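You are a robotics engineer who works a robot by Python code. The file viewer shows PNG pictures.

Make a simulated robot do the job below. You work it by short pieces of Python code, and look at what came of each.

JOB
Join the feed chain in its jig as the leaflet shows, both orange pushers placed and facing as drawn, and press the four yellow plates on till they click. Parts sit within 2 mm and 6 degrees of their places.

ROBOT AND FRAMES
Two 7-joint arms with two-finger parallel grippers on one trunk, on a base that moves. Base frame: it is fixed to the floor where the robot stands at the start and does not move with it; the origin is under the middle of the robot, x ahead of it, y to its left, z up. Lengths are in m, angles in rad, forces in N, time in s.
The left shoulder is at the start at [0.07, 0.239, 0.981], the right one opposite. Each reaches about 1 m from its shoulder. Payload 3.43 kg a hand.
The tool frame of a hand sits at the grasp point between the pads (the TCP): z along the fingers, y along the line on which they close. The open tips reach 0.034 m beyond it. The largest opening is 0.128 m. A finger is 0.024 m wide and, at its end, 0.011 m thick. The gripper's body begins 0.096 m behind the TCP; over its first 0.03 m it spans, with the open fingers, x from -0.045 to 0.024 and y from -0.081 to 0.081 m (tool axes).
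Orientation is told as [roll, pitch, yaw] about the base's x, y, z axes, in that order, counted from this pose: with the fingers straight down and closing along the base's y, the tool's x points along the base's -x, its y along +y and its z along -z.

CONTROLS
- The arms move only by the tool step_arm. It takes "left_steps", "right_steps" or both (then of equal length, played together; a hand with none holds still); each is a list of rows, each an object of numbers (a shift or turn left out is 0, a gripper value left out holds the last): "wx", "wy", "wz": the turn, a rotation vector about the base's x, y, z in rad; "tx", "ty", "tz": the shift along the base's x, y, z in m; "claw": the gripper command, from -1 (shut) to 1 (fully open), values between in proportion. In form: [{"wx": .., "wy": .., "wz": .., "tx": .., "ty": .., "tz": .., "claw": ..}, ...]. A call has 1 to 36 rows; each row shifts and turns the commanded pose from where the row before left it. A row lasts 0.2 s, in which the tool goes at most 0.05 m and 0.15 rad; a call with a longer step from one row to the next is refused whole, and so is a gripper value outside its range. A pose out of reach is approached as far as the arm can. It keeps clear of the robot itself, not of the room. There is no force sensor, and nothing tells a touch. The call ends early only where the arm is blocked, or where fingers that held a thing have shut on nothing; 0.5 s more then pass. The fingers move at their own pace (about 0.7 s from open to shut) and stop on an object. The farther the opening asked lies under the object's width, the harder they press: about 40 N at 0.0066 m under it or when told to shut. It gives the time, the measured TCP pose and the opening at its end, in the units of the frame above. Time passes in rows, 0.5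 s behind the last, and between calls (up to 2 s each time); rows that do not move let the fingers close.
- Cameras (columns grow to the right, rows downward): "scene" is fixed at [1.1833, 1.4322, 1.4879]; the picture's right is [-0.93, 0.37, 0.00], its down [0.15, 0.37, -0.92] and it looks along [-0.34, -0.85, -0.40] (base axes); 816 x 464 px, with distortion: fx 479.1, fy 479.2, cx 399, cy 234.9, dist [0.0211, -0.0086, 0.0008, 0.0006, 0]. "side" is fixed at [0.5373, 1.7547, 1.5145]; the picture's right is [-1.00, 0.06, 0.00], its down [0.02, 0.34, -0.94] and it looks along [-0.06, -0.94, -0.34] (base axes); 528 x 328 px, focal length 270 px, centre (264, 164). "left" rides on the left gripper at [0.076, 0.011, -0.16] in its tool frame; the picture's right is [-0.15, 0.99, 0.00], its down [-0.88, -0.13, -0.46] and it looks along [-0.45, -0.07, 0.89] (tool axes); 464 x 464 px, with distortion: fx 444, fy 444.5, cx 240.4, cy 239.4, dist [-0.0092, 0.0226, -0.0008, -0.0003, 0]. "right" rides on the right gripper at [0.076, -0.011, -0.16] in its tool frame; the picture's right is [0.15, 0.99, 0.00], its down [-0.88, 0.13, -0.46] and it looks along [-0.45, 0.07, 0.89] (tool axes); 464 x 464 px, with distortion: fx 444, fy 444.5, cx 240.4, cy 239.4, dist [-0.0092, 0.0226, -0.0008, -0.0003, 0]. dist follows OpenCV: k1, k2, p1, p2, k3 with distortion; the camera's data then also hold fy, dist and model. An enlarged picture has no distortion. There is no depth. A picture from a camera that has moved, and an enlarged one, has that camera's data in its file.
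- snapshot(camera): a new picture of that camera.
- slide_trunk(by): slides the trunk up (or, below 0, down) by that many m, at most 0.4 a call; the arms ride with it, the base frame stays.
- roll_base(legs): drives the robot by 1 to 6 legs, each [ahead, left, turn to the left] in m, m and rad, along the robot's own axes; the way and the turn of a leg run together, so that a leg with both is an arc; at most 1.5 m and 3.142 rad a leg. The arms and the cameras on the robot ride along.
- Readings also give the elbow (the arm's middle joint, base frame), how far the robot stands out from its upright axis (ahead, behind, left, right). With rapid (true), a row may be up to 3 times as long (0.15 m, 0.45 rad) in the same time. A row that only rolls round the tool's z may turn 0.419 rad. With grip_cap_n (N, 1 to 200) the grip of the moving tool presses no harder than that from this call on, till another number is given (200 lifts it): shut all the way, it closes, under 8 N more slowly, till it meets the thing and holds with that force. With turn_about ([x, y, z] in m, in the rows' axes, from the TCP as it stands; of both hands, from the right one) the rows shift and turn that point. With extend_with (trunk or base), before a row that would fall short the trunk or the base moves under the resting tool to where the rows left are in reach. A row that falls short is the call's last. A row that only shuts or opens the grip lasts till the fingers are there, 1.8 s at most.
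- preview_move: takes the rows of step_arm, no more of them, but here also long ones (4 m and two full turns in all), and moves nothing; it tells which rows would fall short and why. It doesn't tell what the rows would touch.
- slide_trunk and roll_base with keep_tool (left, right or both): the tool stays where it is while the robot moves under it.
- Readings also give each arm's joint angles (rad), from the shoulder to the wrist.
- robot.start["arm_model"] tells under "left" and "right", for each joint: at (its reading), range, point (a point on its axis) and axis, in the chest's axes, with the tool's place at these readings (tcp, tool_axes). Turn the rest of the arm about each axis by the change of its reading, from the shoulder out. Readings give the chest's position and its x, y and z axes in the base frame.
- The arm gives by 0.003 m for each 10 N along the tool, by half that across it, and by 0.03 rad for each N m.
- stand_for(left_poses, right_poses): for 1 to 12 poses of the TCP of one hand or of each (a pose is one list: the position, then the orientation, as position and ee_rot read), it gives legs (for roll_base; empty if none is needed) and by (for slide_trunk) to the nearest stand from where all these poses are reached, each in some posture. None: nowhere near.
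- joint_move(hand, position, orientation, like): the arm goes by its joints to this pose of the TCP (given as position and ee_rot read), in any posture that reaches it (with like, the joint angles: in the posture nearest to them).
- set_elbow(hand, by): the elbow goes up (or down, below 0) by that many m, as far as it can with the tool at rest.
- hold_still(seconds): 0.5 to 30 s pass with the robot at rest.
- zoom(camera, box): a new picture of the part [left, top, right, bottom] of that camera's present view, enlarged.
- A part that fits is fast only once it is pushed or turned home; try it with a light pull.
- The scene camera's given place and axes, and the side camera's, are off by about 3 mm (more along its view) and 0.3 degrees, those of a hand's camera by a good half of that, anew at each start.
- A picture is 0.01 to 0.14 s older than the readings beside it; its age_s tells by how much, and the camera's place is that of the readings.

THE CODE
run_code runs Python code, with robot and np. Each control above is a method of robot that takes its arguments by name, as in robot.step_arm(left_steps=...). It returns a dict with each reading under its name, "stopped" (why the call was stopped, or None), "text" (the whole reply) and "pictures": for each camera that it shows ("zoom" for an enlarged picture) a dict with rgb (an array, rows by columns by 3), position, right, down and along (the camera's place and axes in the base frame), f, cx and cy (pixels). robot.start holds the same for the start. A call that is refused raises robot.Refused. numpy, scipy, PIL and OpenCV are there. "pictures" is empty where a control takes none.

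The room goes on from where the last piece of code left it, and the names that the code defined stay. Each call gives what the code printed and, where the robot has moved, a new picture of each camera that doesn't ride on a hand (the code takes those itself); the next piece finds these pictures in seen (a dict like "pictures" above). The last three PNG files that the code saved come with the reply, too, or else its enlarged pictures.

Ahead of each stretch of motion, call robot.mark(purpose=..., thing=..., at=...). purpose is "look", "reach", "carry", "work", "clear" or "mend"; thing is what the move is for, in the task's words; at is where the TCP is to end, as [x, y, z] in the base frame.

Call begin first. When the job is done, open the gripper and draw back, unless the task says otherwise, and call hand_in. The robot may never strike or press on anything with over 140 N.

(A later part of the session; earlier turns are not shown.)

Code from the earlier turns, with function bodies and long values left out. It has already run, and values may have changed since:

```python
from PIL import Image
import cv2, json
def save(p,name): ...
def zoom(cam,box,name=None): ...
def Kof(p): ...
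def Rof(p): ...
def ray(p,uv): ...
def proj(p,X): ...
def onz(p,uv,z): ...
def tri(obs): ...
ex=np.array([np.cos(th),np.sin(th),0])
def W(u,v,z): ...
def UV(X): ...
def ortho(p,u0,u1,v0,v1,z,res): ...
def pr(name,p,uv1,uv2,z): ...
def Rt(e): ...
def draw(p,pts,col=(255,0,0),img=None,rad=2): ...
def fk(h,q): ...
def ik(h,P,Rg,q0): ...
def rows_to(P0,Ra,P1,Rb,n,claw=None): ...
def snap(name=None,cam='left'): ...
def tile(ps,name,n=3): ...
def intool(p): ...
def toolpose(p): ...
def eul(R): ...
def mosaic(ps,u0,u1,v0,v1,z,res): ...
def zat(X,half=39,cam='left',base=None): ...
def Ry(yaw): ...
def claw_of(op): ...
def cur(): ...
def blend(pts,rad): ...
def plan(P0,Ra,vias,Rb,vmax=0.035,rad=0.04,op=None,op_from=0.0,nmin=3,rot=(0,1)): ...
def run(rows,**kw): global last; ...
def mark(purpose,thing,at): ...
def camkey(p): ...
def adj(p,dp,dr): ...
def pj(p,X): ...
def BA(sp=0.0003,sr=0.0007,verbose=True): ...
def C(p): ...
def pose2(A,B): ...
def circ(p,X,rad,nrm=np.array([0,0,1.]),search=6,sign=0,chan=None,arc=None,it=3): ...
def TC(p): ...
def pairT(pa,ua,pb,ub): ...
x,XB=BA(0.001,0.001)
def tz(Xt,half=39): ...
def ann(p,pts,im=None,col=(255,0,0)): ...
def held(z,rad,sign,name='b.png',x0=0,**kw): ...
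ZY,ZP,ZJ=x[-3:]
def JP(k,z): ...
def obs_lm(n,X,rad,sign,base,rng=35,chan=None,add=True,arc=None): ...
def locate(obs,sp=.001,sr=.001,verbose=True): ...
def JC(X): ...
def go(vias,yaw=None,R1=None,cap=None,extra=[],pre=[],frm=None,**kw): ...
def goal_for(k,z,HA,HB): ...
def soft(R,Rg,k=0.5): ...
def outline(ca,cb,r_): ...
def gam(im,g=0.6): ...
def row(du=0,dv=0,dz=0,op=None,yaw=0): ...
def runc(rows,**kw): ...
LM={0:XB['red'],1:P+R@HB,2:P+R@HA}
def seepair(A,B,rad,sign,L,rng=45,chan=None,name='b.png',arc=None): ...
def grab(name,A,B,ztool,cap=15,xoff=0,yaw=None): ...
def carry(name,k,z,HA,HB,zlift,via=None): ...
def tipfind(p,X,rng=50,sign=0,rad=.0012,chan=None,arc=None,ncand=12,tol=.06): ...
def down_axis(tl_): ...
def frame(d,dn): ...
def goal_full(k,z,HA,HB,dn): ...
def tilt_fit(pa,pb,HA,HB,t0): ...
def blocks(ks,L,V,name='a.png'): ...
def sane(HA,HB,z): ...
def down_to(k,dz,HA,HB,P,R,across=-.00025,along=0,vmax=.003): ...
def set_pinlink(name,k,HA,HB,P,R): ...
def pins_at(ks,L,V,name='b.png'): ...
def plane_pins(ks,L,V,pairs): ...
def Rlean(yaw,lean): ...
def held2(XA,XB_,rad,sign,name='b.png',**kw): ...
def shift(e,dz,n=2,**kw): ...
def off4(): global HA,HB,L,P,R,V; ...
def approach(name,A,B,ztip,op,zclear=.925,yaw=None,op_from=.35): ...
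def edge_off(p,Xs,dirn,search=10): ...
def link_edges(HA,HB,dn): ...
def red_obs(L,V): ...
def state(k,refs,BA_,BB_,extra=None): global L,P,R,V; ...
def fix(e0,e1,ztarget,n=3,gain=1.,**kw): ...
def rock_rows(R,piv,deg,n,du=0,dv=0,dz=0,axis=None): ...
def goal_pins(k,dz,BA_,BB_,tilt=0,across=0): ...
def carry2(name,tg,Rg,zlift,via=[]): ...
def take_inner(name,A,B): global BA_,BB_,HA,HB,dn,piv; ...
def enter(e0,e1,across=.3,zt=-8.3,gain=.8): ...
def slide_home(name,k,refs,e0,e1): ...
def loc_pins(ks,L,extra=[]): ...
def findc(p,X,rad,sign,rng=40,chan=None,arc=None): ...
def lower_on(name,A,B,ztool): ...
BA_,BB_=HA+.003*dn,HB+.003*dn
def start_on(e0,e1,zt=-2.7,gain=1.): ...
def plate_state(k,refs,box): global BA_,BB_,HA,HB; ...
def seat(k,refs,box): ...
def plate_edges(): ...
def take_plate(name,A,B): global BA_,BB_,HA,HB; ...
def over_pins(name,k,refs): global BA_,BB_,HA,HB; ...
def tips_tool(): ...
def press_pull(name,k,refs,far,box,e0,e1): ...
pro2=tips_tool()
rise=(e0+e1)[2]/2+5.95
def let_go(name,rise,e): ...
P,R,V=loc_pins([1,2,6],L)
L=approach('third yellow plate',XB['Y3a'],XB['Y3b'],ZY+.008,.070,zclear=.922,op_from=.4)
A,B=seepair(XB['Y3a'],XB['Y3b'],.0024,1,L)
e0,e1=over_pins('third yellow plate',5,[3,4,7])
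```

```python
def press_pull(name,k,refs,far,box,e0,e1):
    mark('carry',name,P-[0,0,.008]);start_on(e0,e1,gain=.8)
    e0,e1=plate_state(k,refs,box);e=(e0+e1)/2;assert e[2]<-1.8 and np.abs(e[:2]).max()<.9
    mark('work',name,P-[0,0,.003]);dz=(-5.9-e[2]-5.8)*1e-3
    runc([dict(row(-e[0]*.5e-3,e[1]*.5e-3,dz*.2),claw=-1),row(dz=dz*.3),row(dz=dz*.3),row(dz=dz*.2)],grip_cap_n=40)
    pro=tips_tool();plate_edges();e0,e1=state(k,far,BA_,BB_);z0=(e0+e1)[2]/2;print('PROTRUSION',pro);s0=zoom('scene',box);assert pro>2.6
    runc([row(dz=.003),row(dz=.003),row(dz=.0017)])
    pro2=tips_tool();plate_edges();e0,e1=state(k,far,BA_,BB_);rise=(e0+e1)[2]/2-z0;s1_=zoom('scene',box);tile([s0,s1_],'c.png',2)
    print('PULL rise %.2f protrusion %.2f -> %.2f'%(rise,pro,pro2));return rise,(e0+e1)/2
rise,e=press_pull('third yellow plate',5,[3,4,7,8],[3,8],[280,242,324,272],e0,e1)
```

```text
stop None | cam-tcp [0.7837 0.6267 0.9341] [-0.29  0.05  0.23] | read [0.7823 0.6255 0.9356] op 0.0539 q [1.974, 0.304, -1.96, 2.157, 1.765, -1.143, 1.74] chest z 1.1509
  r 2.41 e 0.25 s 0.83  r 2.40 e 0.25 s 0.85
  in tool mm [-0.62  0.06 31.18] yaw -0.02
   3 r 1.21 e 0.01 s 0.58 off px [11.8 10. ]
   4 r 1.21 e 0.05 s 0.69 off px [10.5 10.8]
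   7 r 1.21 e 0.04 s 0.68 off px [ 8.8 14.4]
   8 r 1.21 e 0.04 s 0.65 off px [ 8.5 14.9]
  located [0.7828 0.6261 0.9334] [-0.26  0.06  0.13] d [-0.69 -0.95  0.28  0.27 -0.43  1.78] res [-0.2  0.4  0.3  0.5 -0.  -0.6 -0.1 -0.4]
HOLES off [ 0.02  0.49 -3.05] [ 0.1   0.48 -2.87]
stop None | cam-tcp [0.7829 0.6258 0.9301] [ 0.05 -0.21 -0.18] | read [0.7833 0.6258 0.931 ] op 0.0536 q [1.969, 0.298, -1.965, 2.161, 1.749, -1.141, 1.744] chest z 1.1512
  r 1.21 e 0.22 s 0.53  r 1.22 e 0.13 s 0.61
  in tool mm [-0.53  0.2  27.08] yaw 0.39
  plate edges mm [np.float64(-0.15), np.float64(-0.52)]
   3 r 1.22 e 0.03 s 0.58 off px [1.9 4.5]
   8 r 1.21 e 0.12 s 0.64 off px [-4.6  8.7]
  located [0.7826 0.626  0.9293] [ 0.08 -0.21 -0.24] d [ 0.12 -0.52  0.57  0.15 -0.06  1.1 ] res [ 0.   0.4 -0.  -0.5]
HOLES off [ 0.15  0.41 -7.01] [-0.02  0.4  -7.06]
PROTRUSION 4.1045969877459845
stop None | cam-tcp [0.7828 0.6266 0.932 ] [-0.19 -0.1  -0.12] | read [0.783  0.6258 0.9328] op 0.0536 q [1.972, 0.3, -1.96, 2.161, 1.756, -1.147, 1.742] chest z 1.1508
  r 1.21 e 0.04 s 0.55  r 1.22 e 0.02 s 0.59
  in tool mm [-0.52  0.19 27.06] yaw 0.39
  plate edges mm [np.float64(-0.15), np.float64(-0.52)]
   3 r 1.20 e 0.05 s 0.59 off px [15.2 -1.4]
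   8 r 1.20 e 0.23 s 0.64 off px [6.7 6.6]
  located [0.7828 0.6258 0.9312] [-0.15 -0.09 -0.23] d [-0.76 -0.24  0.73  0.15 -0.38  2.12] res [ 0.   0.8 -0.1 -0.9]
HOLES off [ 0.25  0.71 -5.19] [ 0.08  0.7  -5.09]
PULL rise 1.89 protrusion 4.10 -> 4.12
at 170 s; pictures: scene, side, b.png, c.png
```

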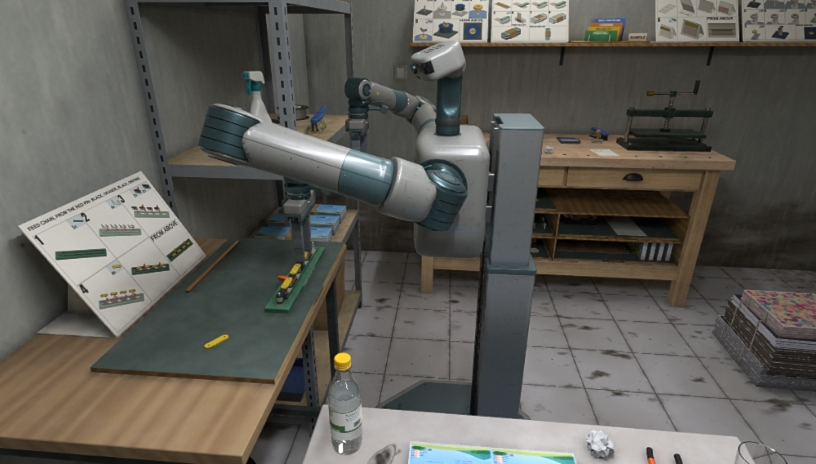

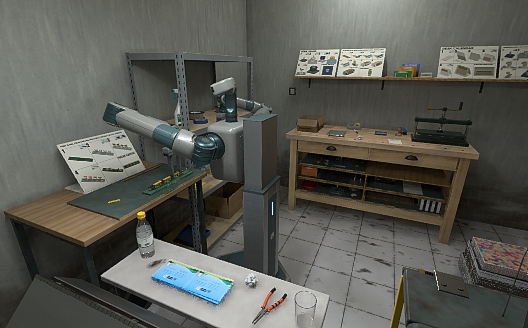

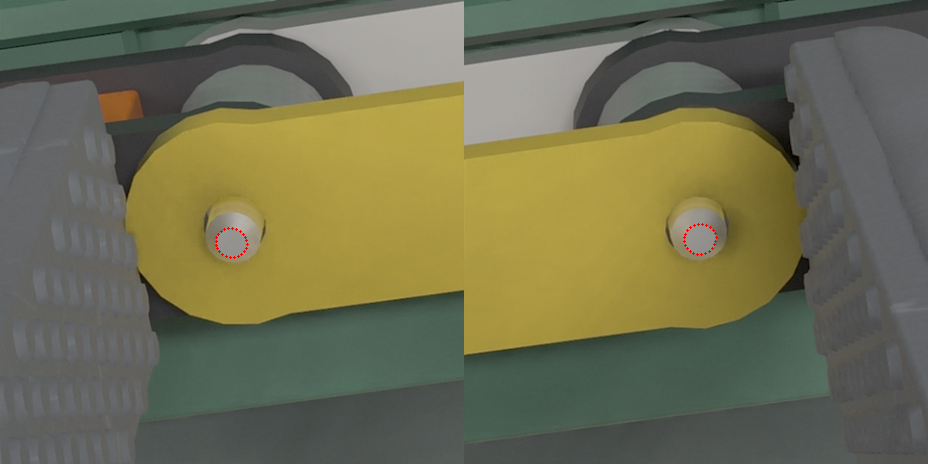

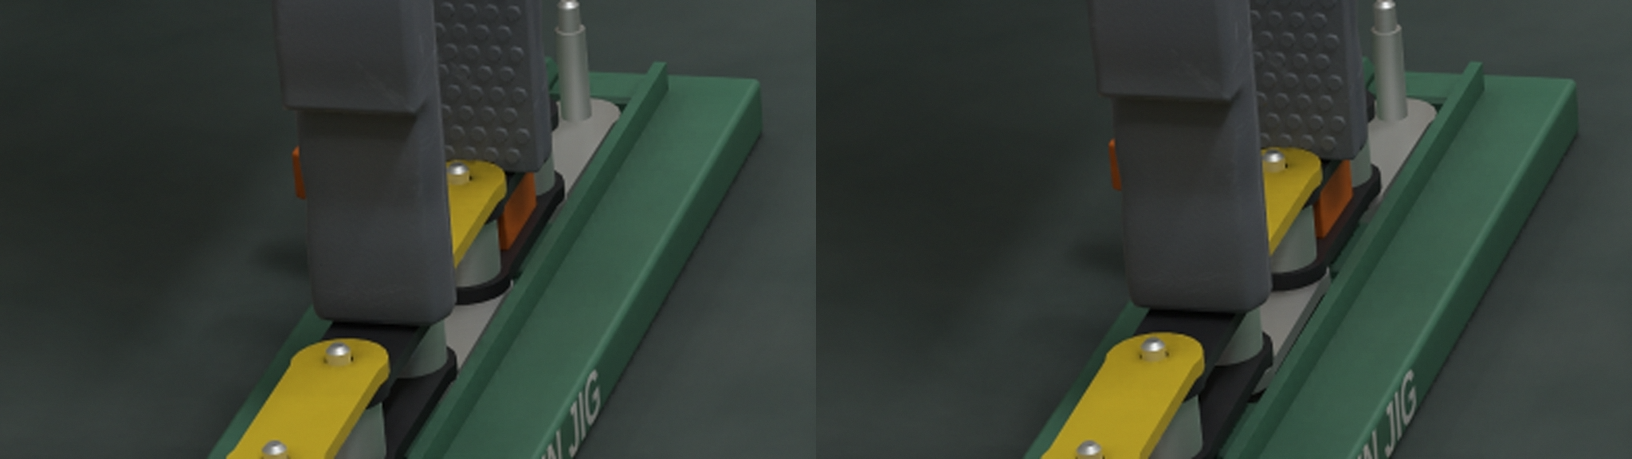

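```python
let_go('third yellow plate',rise+.2,e*[1,.6,1])
L=snap();P,R,V=loc_pins([3,4,8],L);LM[5],LM[6],LM[8]=pins_at([5,6,8],L,V)
L=approach('fourth yellow plate',XB['Y4a'],XB['Y4b'],ZY+.008,.070,zclear=.922,op_from=.4)
zoom('scene',[255,235,345,310],'c.png')
A,B=seepair(XB['Y4a'],XB['Y4b'],.0024,1,L)
```

```text
stop None | cam-tcp [0.7822 0.6272 0.9307] [-0.12 -0.11 -0.2 ] | read [0.7817 0.6265 0.9321] op 0.0618 q [1.969, 0.3, -1.962, 2.161, 1.754, -1.145, 1.742] chest z 1.1509
   3 r 1.21 e 0.02 s 0.60 off px [14.9 -6.8]
   4 r 1.21 e 0.01 s 0.71 off px [12.4 -7.3]
   8 r 1.21 e 0.03 s 0.64 off px [ 8.6 -0.7]
  located [0.7825 0.6263 0.9304] [-0.1  -0.11 -0.3 ] d [-0.77  0.29  0.5   0.   -0.5   1.75] res [-0.4 -0.4  0.6  1.3 -0.2 -1. ]
  pin 5 [-0.43 -0.03  0.  ] r 1.213 e 0.02
  pin 6 [-0.21  0.03  0.  ] r 1.209 e 0.02
  pin 8 [-0.64 -0.22  0.  ] r 1.203 e 0.12
stop None | cam-tcp [0.8755 0.9883 0.9068] [ -0.14   0.06 -32.65] | read [0.8747 0.9885 0.9075] op 0.0696 q [1.962, 1.082, -2.112, 1.962, 1.669, -1.325, 0.246] chest z 1.1529
  rows 18 err mm [ 0.67  0.25 -0.1 ] deg [-0.08  0.13  0.14] act-cmd [0.8274 0.9086 0.9413]
   a r 2.43 e 0.22 s 0.92 off px [-2.5 20.2]
   b r 2.43 e 0.04 s 0.92 off px [-2.2 18.8]
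  pose (array([0.8757, 0.9871, 0.866 ]), np.float64(-32.58954748473357), np.float64(0.03799999999999994)) expected z 0.8649
at 175 s; pictures: scene, side, a.png, c.png, b.png
```

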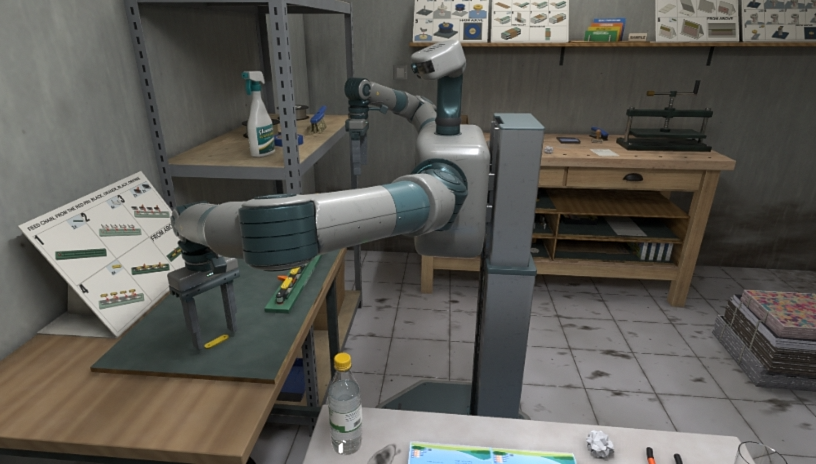

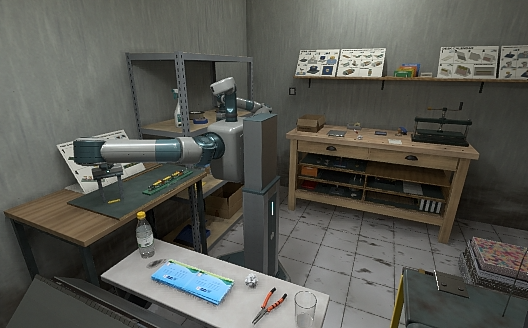

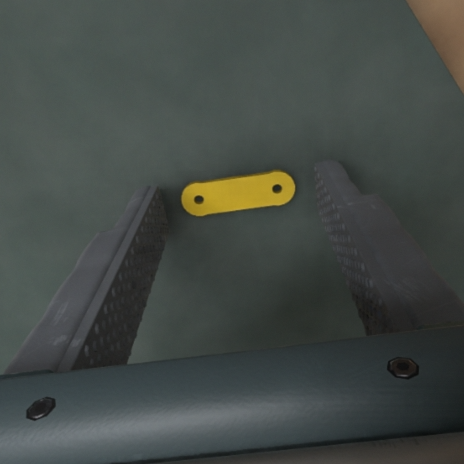

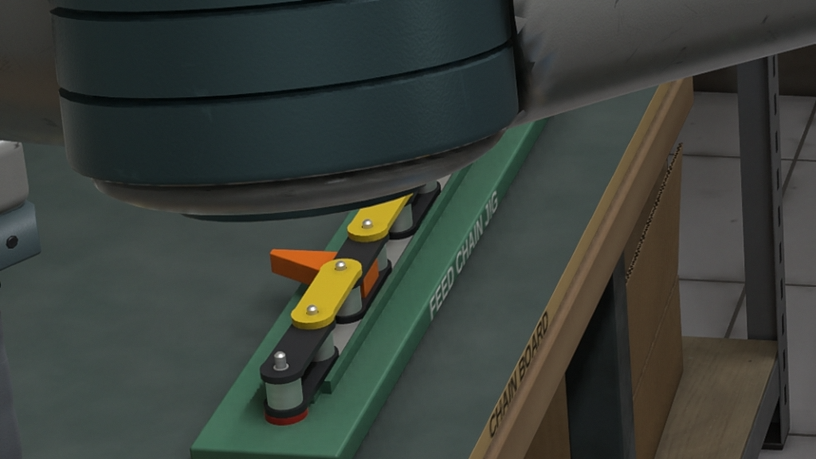

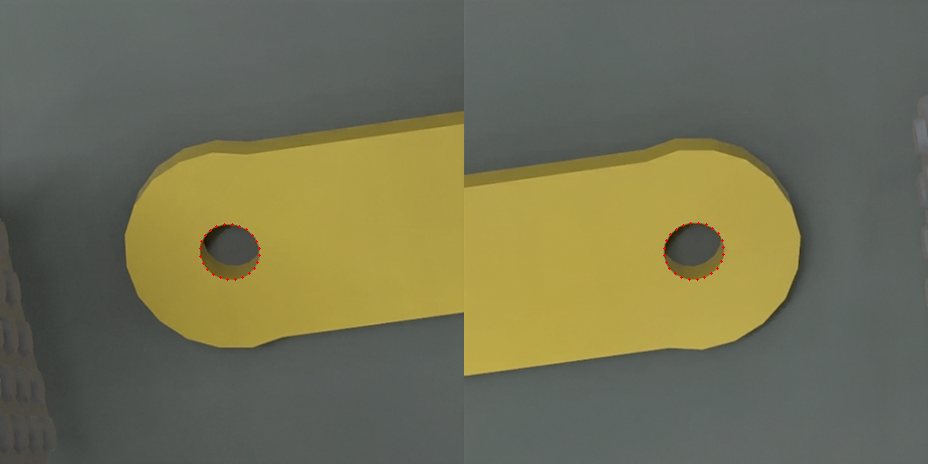

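```python
take_plate('fourth yellow plate',A,B)
e0,e1=over_pins('fourth yellow plate',7,[5,6])
zoom('scene',[255,225,355,310],'c.png')
```

```text
stop None | cam-tcp [0.8771 0.988  0.8965] [ -0.13   0.01 -32.64] | read [0.8759 0.9865 0.8977] op 0.0696 q [1.943, 1.077, -2.114, 1.96, 1.656, -1.307, 0.253] chest z 1.1529
  rows 3 err mm [1.35 0.84 0.01] deg [-0.06  0.01 -0.05] act-cmd [0.8287 0.9095 0.9414]
  r 2.40 e 0.23 s 0.92  r 2.41 e 0.23 s 0.92
  in tool mm [ 0.66  0.13 31.25] yaw -0.1
stop None | cam-tcp [0.8764 0.9878 0.8969] [ -0.1   -0.   -32.58] | read [0.8745 0.9879 0.8976] op 0.0537 q [1.939, 1.077, -2.114, 1.962, 1.651, -1.306, 0.255] chest z 1.1529
  r 2.41 e 0.20 s 0.90  r 2.41 e 0.23 s 0.91
  in tool mm [ 0.25  0.13 29.85] yaw 0.04
stop None | cam-tcp [0.7812 0.5498 0.938 ] [ 0.15  0.22 -1.1 ] | read [0.7809 0.5499 0.9387] op 0.0537 q [1.969, 0.12, -1.916, 2.018, 1.827, -1.15, 1.752] chest z 1.1503
  rows 21 err mm [-1.98 -0.52 -1.53] deg [ 0.15  0.21 -0.19] act-cmd [0.8261 0.9088 0.9414]
  r 2.41 e 0.23 s 0.87  r 2.42 e 0.20 s 0.88
  in tool mm [ 0.18  0.17 29.9 ] yaw 0.02
  plate edges mm [np.float64(0.13), np.float64(-0.17)]
   5 r 1.21 e 0.00 s 0.63 off px [-2.2 -6. ]
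   6 r 1.21 e 0.03 s 0.65 off px [-2.2 -5. ]
  located [0.7816 0.55   0.9381] [ 0.15  0.21 -1.11] d [ 0.18  0.38  0.06 -0.07  0.01  0.22] res [ 0.   0.4 -0.  -0.4]
HOLES off [-1.55  0.26  3.1 ] [-1.7  0.3  3. ]
at 182 s; pictures: scene, side, a.png, b.png, c.png
```

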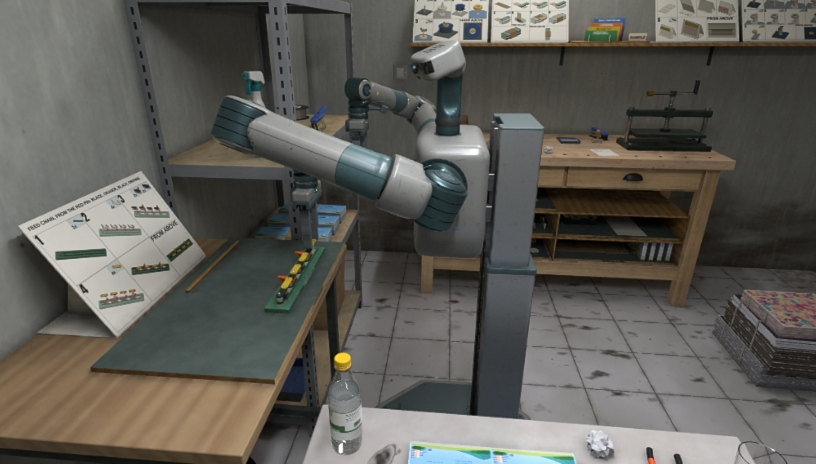

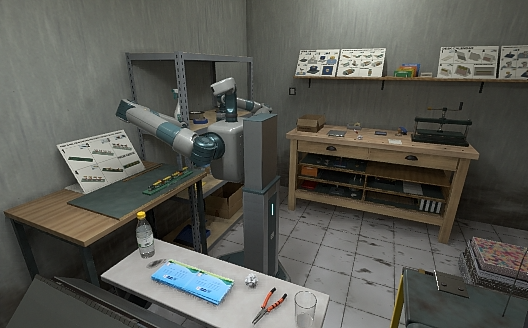

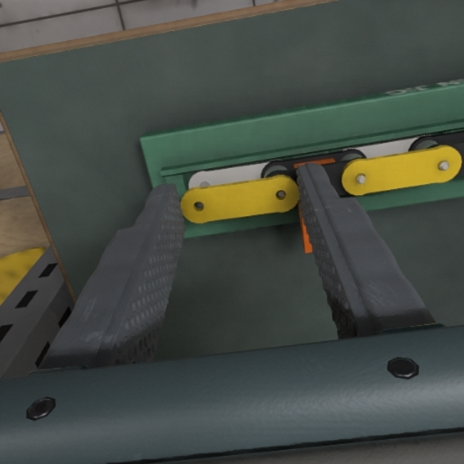

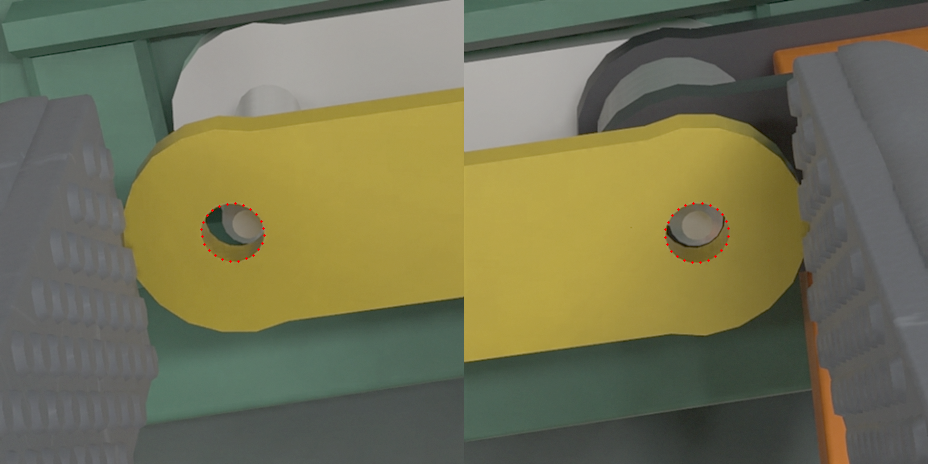

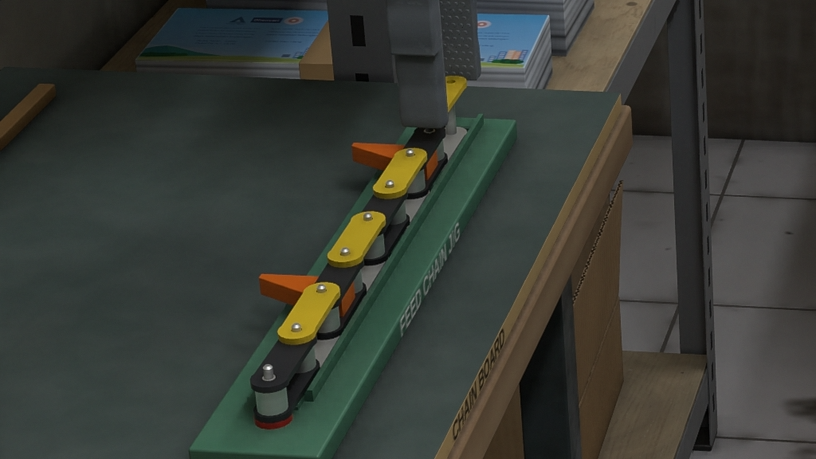

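```python
try:
    LM[7],LM[8]=pins_at([7,8],L,V)
    e0,e1=state(7,[5,6],BA_,BB_)
except RuntimeError as ex_:print(ex_)
assert abs(e0[0]+1.6)<.6 and abs(e1[0]+1.6)<.6
rise,e=press_pull('fourth yellow plate',7,[5,6],[5,6],[284,230,328,260],e0,e1)
```

```text
pin 7 [ 0.08 -0.21  0.  ] r 1.200 e 0.05
  pin 8 [-0.46 -0.2   0.  ] r 1.181 e 0.23
   5 r 1.21 e 0.01 s 0.63 off px [-2.1 -6. ]
   6 r 1.21 e 0.01 s 0.65 off px [-2.2 -5. ]
  located [0.7816 0.55   0.9381] [ 0.15  0.21 -1.11] d [ 0.18  0.38  0.06 -0.07  0.01  0.23] res [ 0.   0.4 -0.  -0.4]
HOLES off [-1.79  0.29  3.09] [-1.87  0.27  2.99]
stop None | cam-tcp [0.7824 0.5502 0.9337] [ 0.22 -0.31 -0.59] | read [0.7831 0.5505 0.9349] op 0.0537 q [1.963, 0.115, -1.927, 2.019, 1.81, -1.143, 1.77] chest z 1.1503
  r 2.41 e 0.21 s 0.84  r 2.42 e 0.23 s 0.85
  in tool mm [ 0.2   0.17 29.84] yaw 0.03
   5 r 1.21 e 0.02 s 0.61 off px [ 7.  -2.1]
   6 r 1.21 e 0.05 s 0.65 off px [ 4.1 -0.6]
  located [0.7828 0.5501 0.9329] [ 0.22 -0.31 -0.6 ] d [-0.06 -0.04  0.88 -0.01 -0.15  0.23] res [-0.3  0.5  0.3 -0.5]
HOLES off [-0.48  0.14 -2.06] [-0.21  0.12 -2.21]
stop None | cam-tcp [0.7839 0.5509 0.9297] [ 0.22 -0.12 -0.59] | read [0.7823 0.5508 0.9303] op 0.0536 q [1.963, 0.112, -1.941, 2.014, 1.806, -1.131, 1.766] chest z 1.1511
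  r 1.21 e 0.02 s 0.56  r 1.21 e 0.03 s 0.61
  in tool mm [ 0.2   0.05 26.75] yaw -0.25
  plate edges mm [np.float64(0.13), np.float64(-0.15)]
   5 r 1.21 e 0.09 s 0.58 off px [13.4  8.6]
   6 r 1.21 e 0.05 s 0.61 off px [11.8  9.4]
  located [0.7834 0.5502 0.9289] [ 0.21 -0.11 -0.61] d [-0.7  -0.72  0.48  0.13 -0.21  0.1 ] res [-0.1  0.3  0.  -0.4]
HOLES off [-0.02 -0.03 -5.99] [ 0.25 -0.04 -6.13]
PROTRUSION 3.0884909971915784
stop None | cam-tcp [0.7834 0.5505 0.9298] [ 0.11 -0.18 -0.67] | read [0.7825 0.5509 0.9302] op 0.0536 q [1.965, 0.115, -1.937, 2.021, 1.806, -1.131, 1.768] chest z 1.1502
  r 1.21 e 0.13 s 0.55  r 1.21 e 0.03 s 0.61
  in tool mm [ 0.18  0.02 26.81] yaw -0.24
  plate edges mm [np.float64(0.13), np.float64(-0.14)]
   5 r 1.21 e 0.04 s 0.61 off px [1.6 2.8]
   6 r 1.21 e 0.04 s 0.63 off px [1.2 3.4]
  located [0.7832 0.5504 0.9296] [ 0.11 -0.17 -0.68] d [-0.05 -0.24  0.12  0.05 -0.04  0.1 ] res [-0.   0.2  0.  -0.2]
HOLES off [-0.12 -0.17 -5.38] [ 0.1  -0.18 -5.45]
PULL rise 0.64 protrusion 3.09 -> 3.03
at 185 s; pictures: scene, side, b.png, c.png
```

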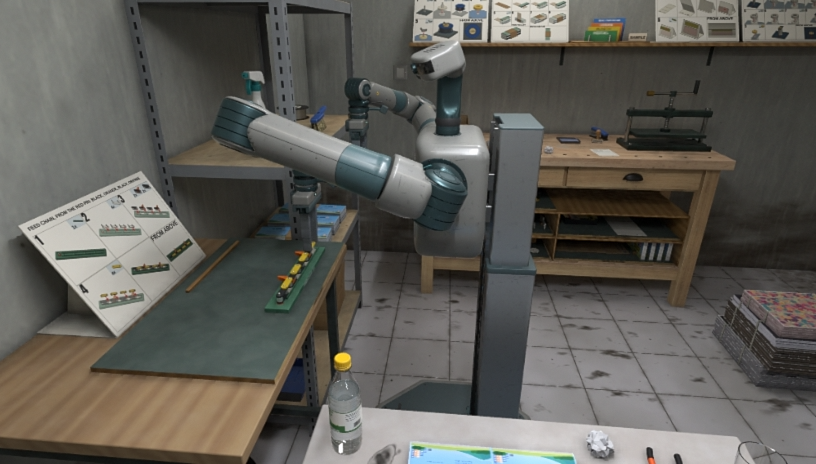

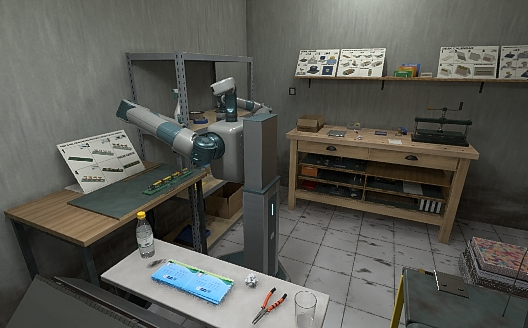

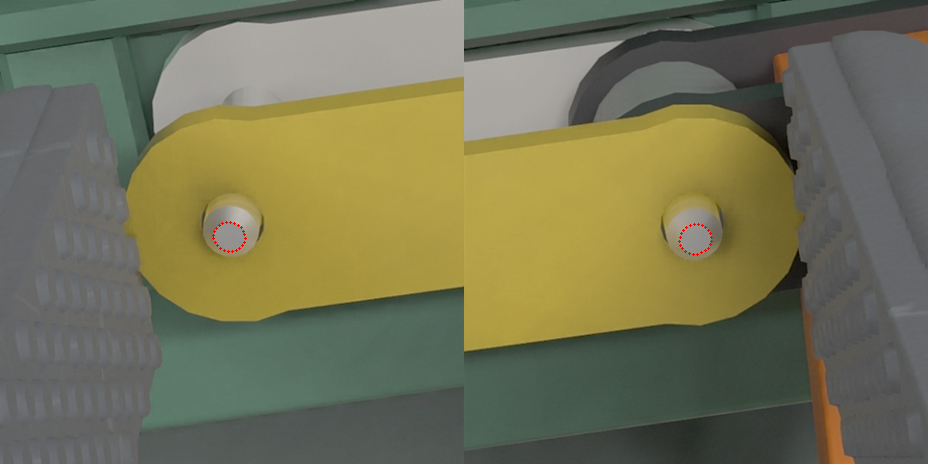

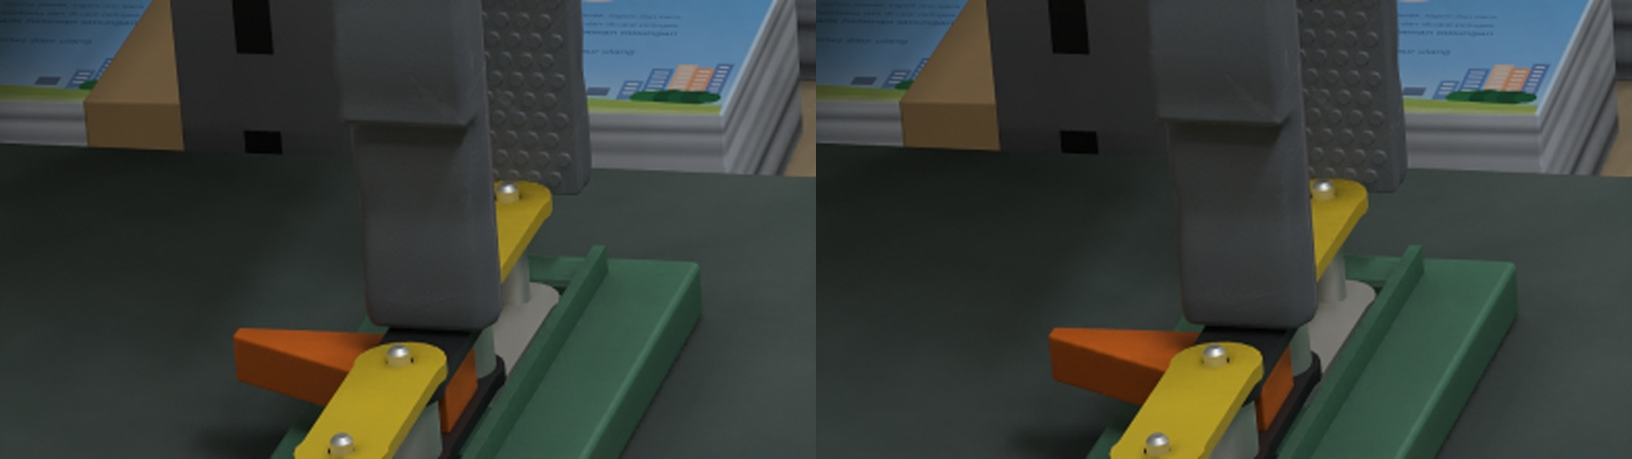

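```python
runc([row(0,0,.001)])
pro2=tips_tool();plate_edges();e0,e1=state(7,[5,6],BA_,BB_);rise=(e0+e1)[2]/2+6.06;zoom('scene',[284,230,328,260],'c.png');print(rise,pro2)
```

```text
stop None | cam-tcp [0.7841 0.5509 0.9318] [ 0.29 -0.22 -0.59] | read [0.7835 0.55   0.9325] op 0.0536 q [1.965, 0.113, -1.937, 2.019, 1.808, -1.133, 1.768] chest z 1.1504
  r 1.21 e 0.02 s 0.55  r 1.21 e 0.02 s 0.60
  in tool mm [ 0.2   0.03 26.75] yaw -0.25
  plate edges mm [np.float64(0.13), np.float64(-0.14)]
   5 r 1.22 e 0.02 s 0.59 off px [19.6 16.2]
   6 r 1.22 e 0.02 s 0.63 off px [17.1 18.1]
  located [0.783  0.55   0.9305] [ 0.28 -0.2  -0.61] d [-1.02 -1.36  0.76  0.26 -0.33  0.27] res [-0.1  0.8  0.1 -0.9]
HOLES off [-0.33  0.17 -4.39] [-0.06  0.15 -4.58]
1.5735297353445157 3.084940881676684
at 185 s; pictures: scene, side, b.png, c.png
```

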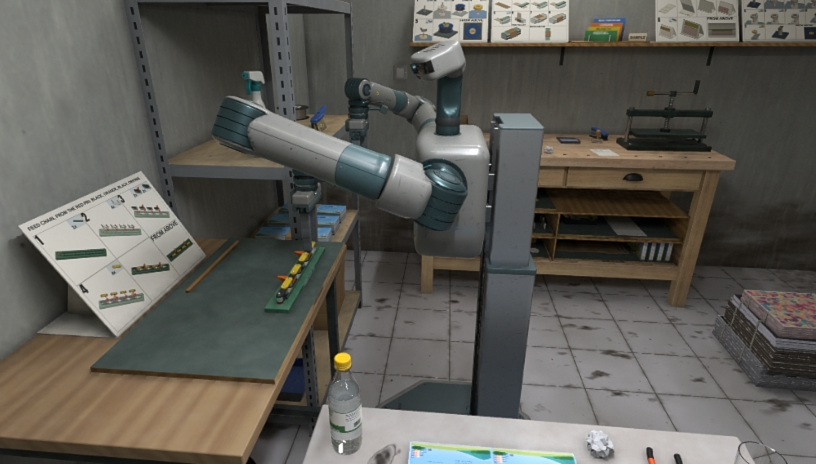

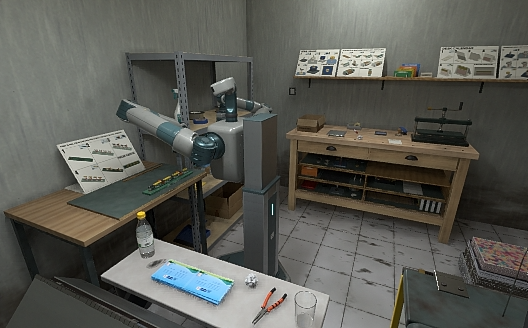

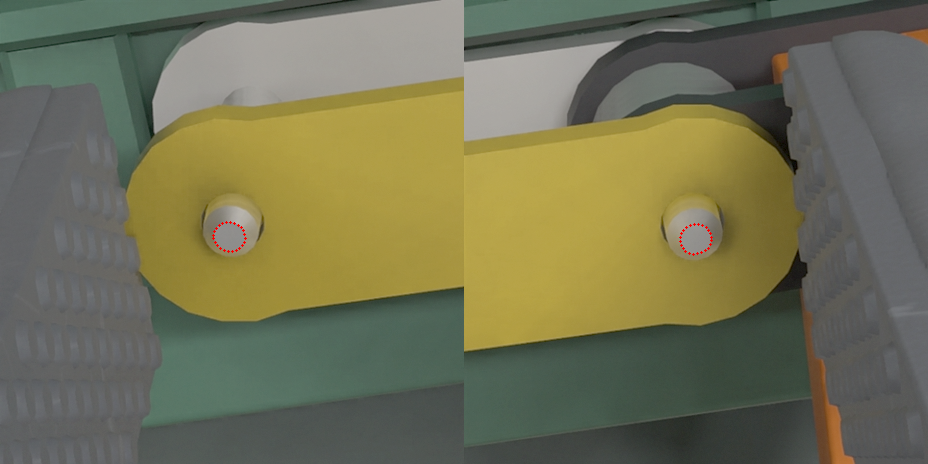

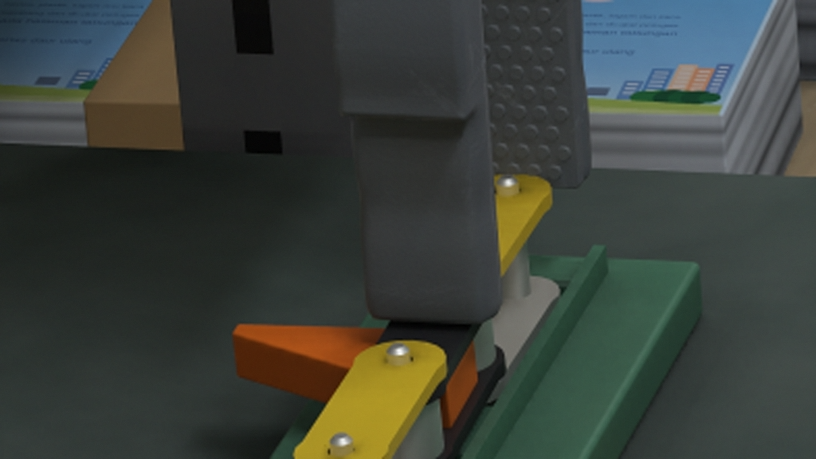

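```python
let_go('fourth yellow plate',rise,(e0+e1)/2*.5)
P,R=cur();tg=W(.775,.675,1.10)
rows=plan(P,R,[P+[0,0,.06],tg],Ry(0),op=.128,op_from=.35)
pv=robot.preview_move(left_steps=rows)['text'];print(pv);assert 'every row' in pv
mark('clear','feed chain',tg)
go([P+[0,0,.06],tg],0,op=.128,op_from=.35)
L=snap();P,R,V=loc_pins([0,2,4,6,8],L)
fin=pins_at(list(range(9)),L,V,'x.png')
JF=[zat(JP(k,ZJ)+ex*du,base=V(L)) for du in(.03,-.005) for k in np.arange(-.3,9,1.2)]
Image.fromarray(gam(mosaic(JF,.745,.835,.49,.875,ZJ-.004,.00026),.8)).save('a.png')
sf=zoom('scene',[255,232,345,316],'b.png');zoom('side',[135,158,205,200],'c.png')
```

```text
stop None | cam-tcp [0.7816 0.5524 0.9301] [ 0.34 -0.03 -0.58] | read [0.7825 0.5514 0.9299] op 0.0637 q [1.965, 0.115, -1.937, 2.019, 1.808, -1.133, 1.768] chest z 1.1504
every row is in reach
stop None | cam-tcp [0.7777 0.6735 1.0993] [-0.24  0.18 -0.21] | read [0.7762 0.6744 1.1005] op 0.1282 q [2.21, 0.473, -1.768, 2.108, 2.117, -1.388, 1.522] chest z 1.1499
  rows 10 err mm [ 2.7  -1.49 -0.7 ] deg [-0.24  0.18 -0.21] act-cmd [0.8275 0.9094 0.9412]
   0 r 1.21 e 0.02 s 0.79 off px [ 1.2 -1.3]
   2 r 1.20 e 0.02 s 0.77 off px [ 1.7 -2.7]
   4 r 1.20 e 0.03 s 0.78 off px [ 1.8 -1.6]
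   6 r 1.21 e 0.03 s 0.67 off px [ 3.5 -0.6]
   8 r 1.21 e 0.02 s 0.63 off px [ 3.1 -1.6]
  located [0.7777 0.6732 1.0997] [-0.24  0.18 -0.23] d [-0.28  0.28 -0.35 -0.05 -0.14  0.26] res [ 0.  -0.4  0.   1.   0.5 -0.  -0.8 -0.9  0.2  0.3]
  pin 0 [0.01 0.03 0.  ] r 1.202 e 0.03
  pin 1 [-0.43  0.23  0.  ] r 1.212 e 0.02
  pin 2 [-0.27  0.27  0.  ] r 1.206 e 0.03
  pin 3 [-0.02  0.32  0.  ] r 1.211 e 0.02
  pin 4 [0.06 0.32 0.  ] r 1.201 e 0.02
  pin 5 [-0.29 -0.04  0.  ] r 1.199 e 0.01
  pin 6 [-0.09 -0.03  0.  ] r 1.206 e 0.01
  pin 7 [ 0.06 -0.19  0.  ] r 1.203 e 0.06
  pin 8 [-0.49 -0.18  0.  ] r 1.211 e 0.01
at 189 s; pictures: scene, side, a.png, b.png, c.png
```

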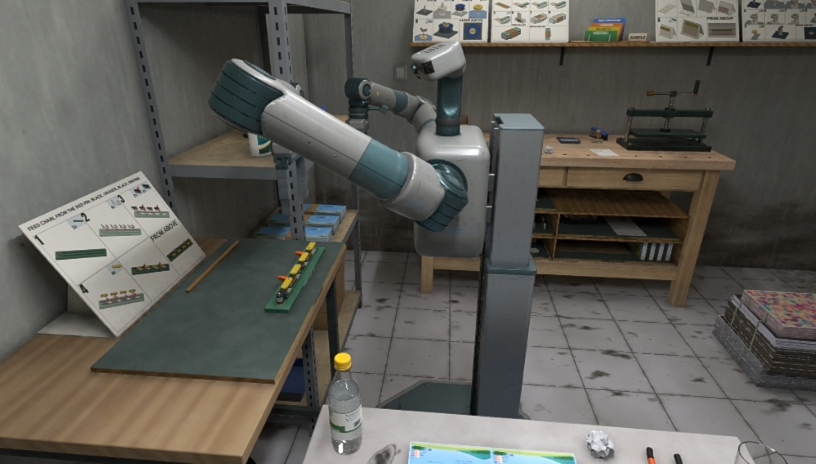

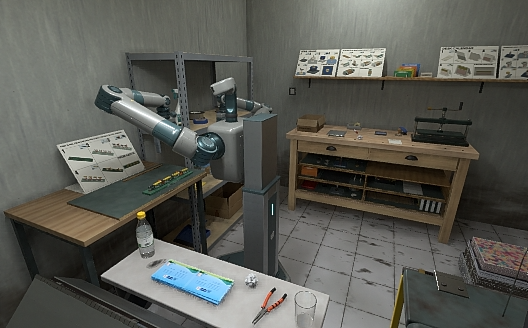

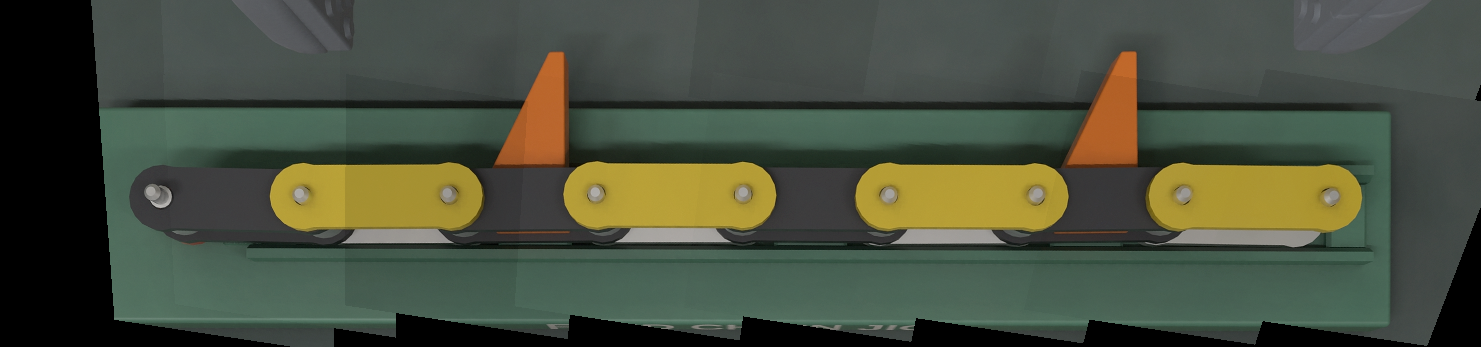

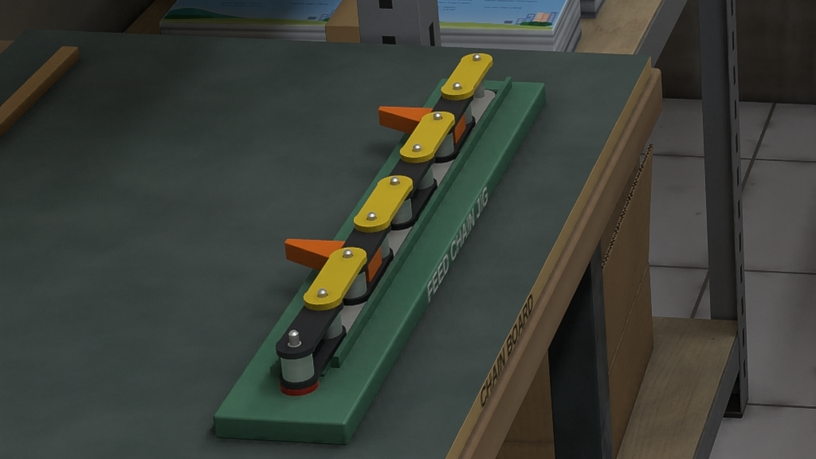

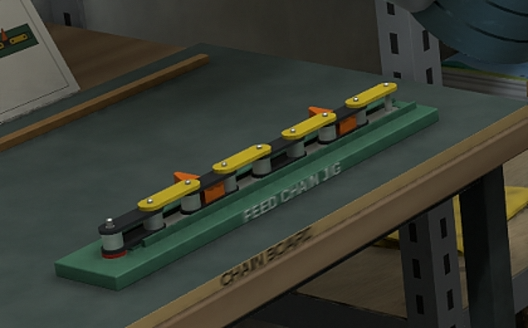

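```python
g=cv2.GaussianBlur(np.asarray(sf['rgb']).astype(np.float32)[...,2],(0,0),1.2);offs=[]
for k in range(9):
    c=proj(C(sf),fin[k]);i0,j0=int(round(c[1])),int(round(c[0]));w=g[i0-6:i0+7,j0-7:j0+8];w=np.maximum(w-.8*w.max(),0)
    yy,xx=np.mgrid[i0-6:i0+7,j0-7:j0+8];offs.append((w*yy).sum()/w.sum()-c[1])
    sc_=(proj(C(sf),fin[k]+[0,0,.001])-c)[1];print(k,'height against the red pin, mm',round((offs[-1]-offs[0])/sc_,2))
```

```text
0 height against the red pin, mm -0.0
1 height against the red pin, mm 0.04
2 height against the red pin, mm 0.08
3 height against the red pin, mm 0.15
4 height against the red pin, mm 0.26
5 height against the red pin, mm 0.29
6 height against the red pin, mm 0.39
7 height against the red pin, mm 0.43
8 height against the red pin, mm 0.51
at 189 s; pictures: none, as the robot has not moved
```

Request:
hand_in()

```text
Handed in.
```

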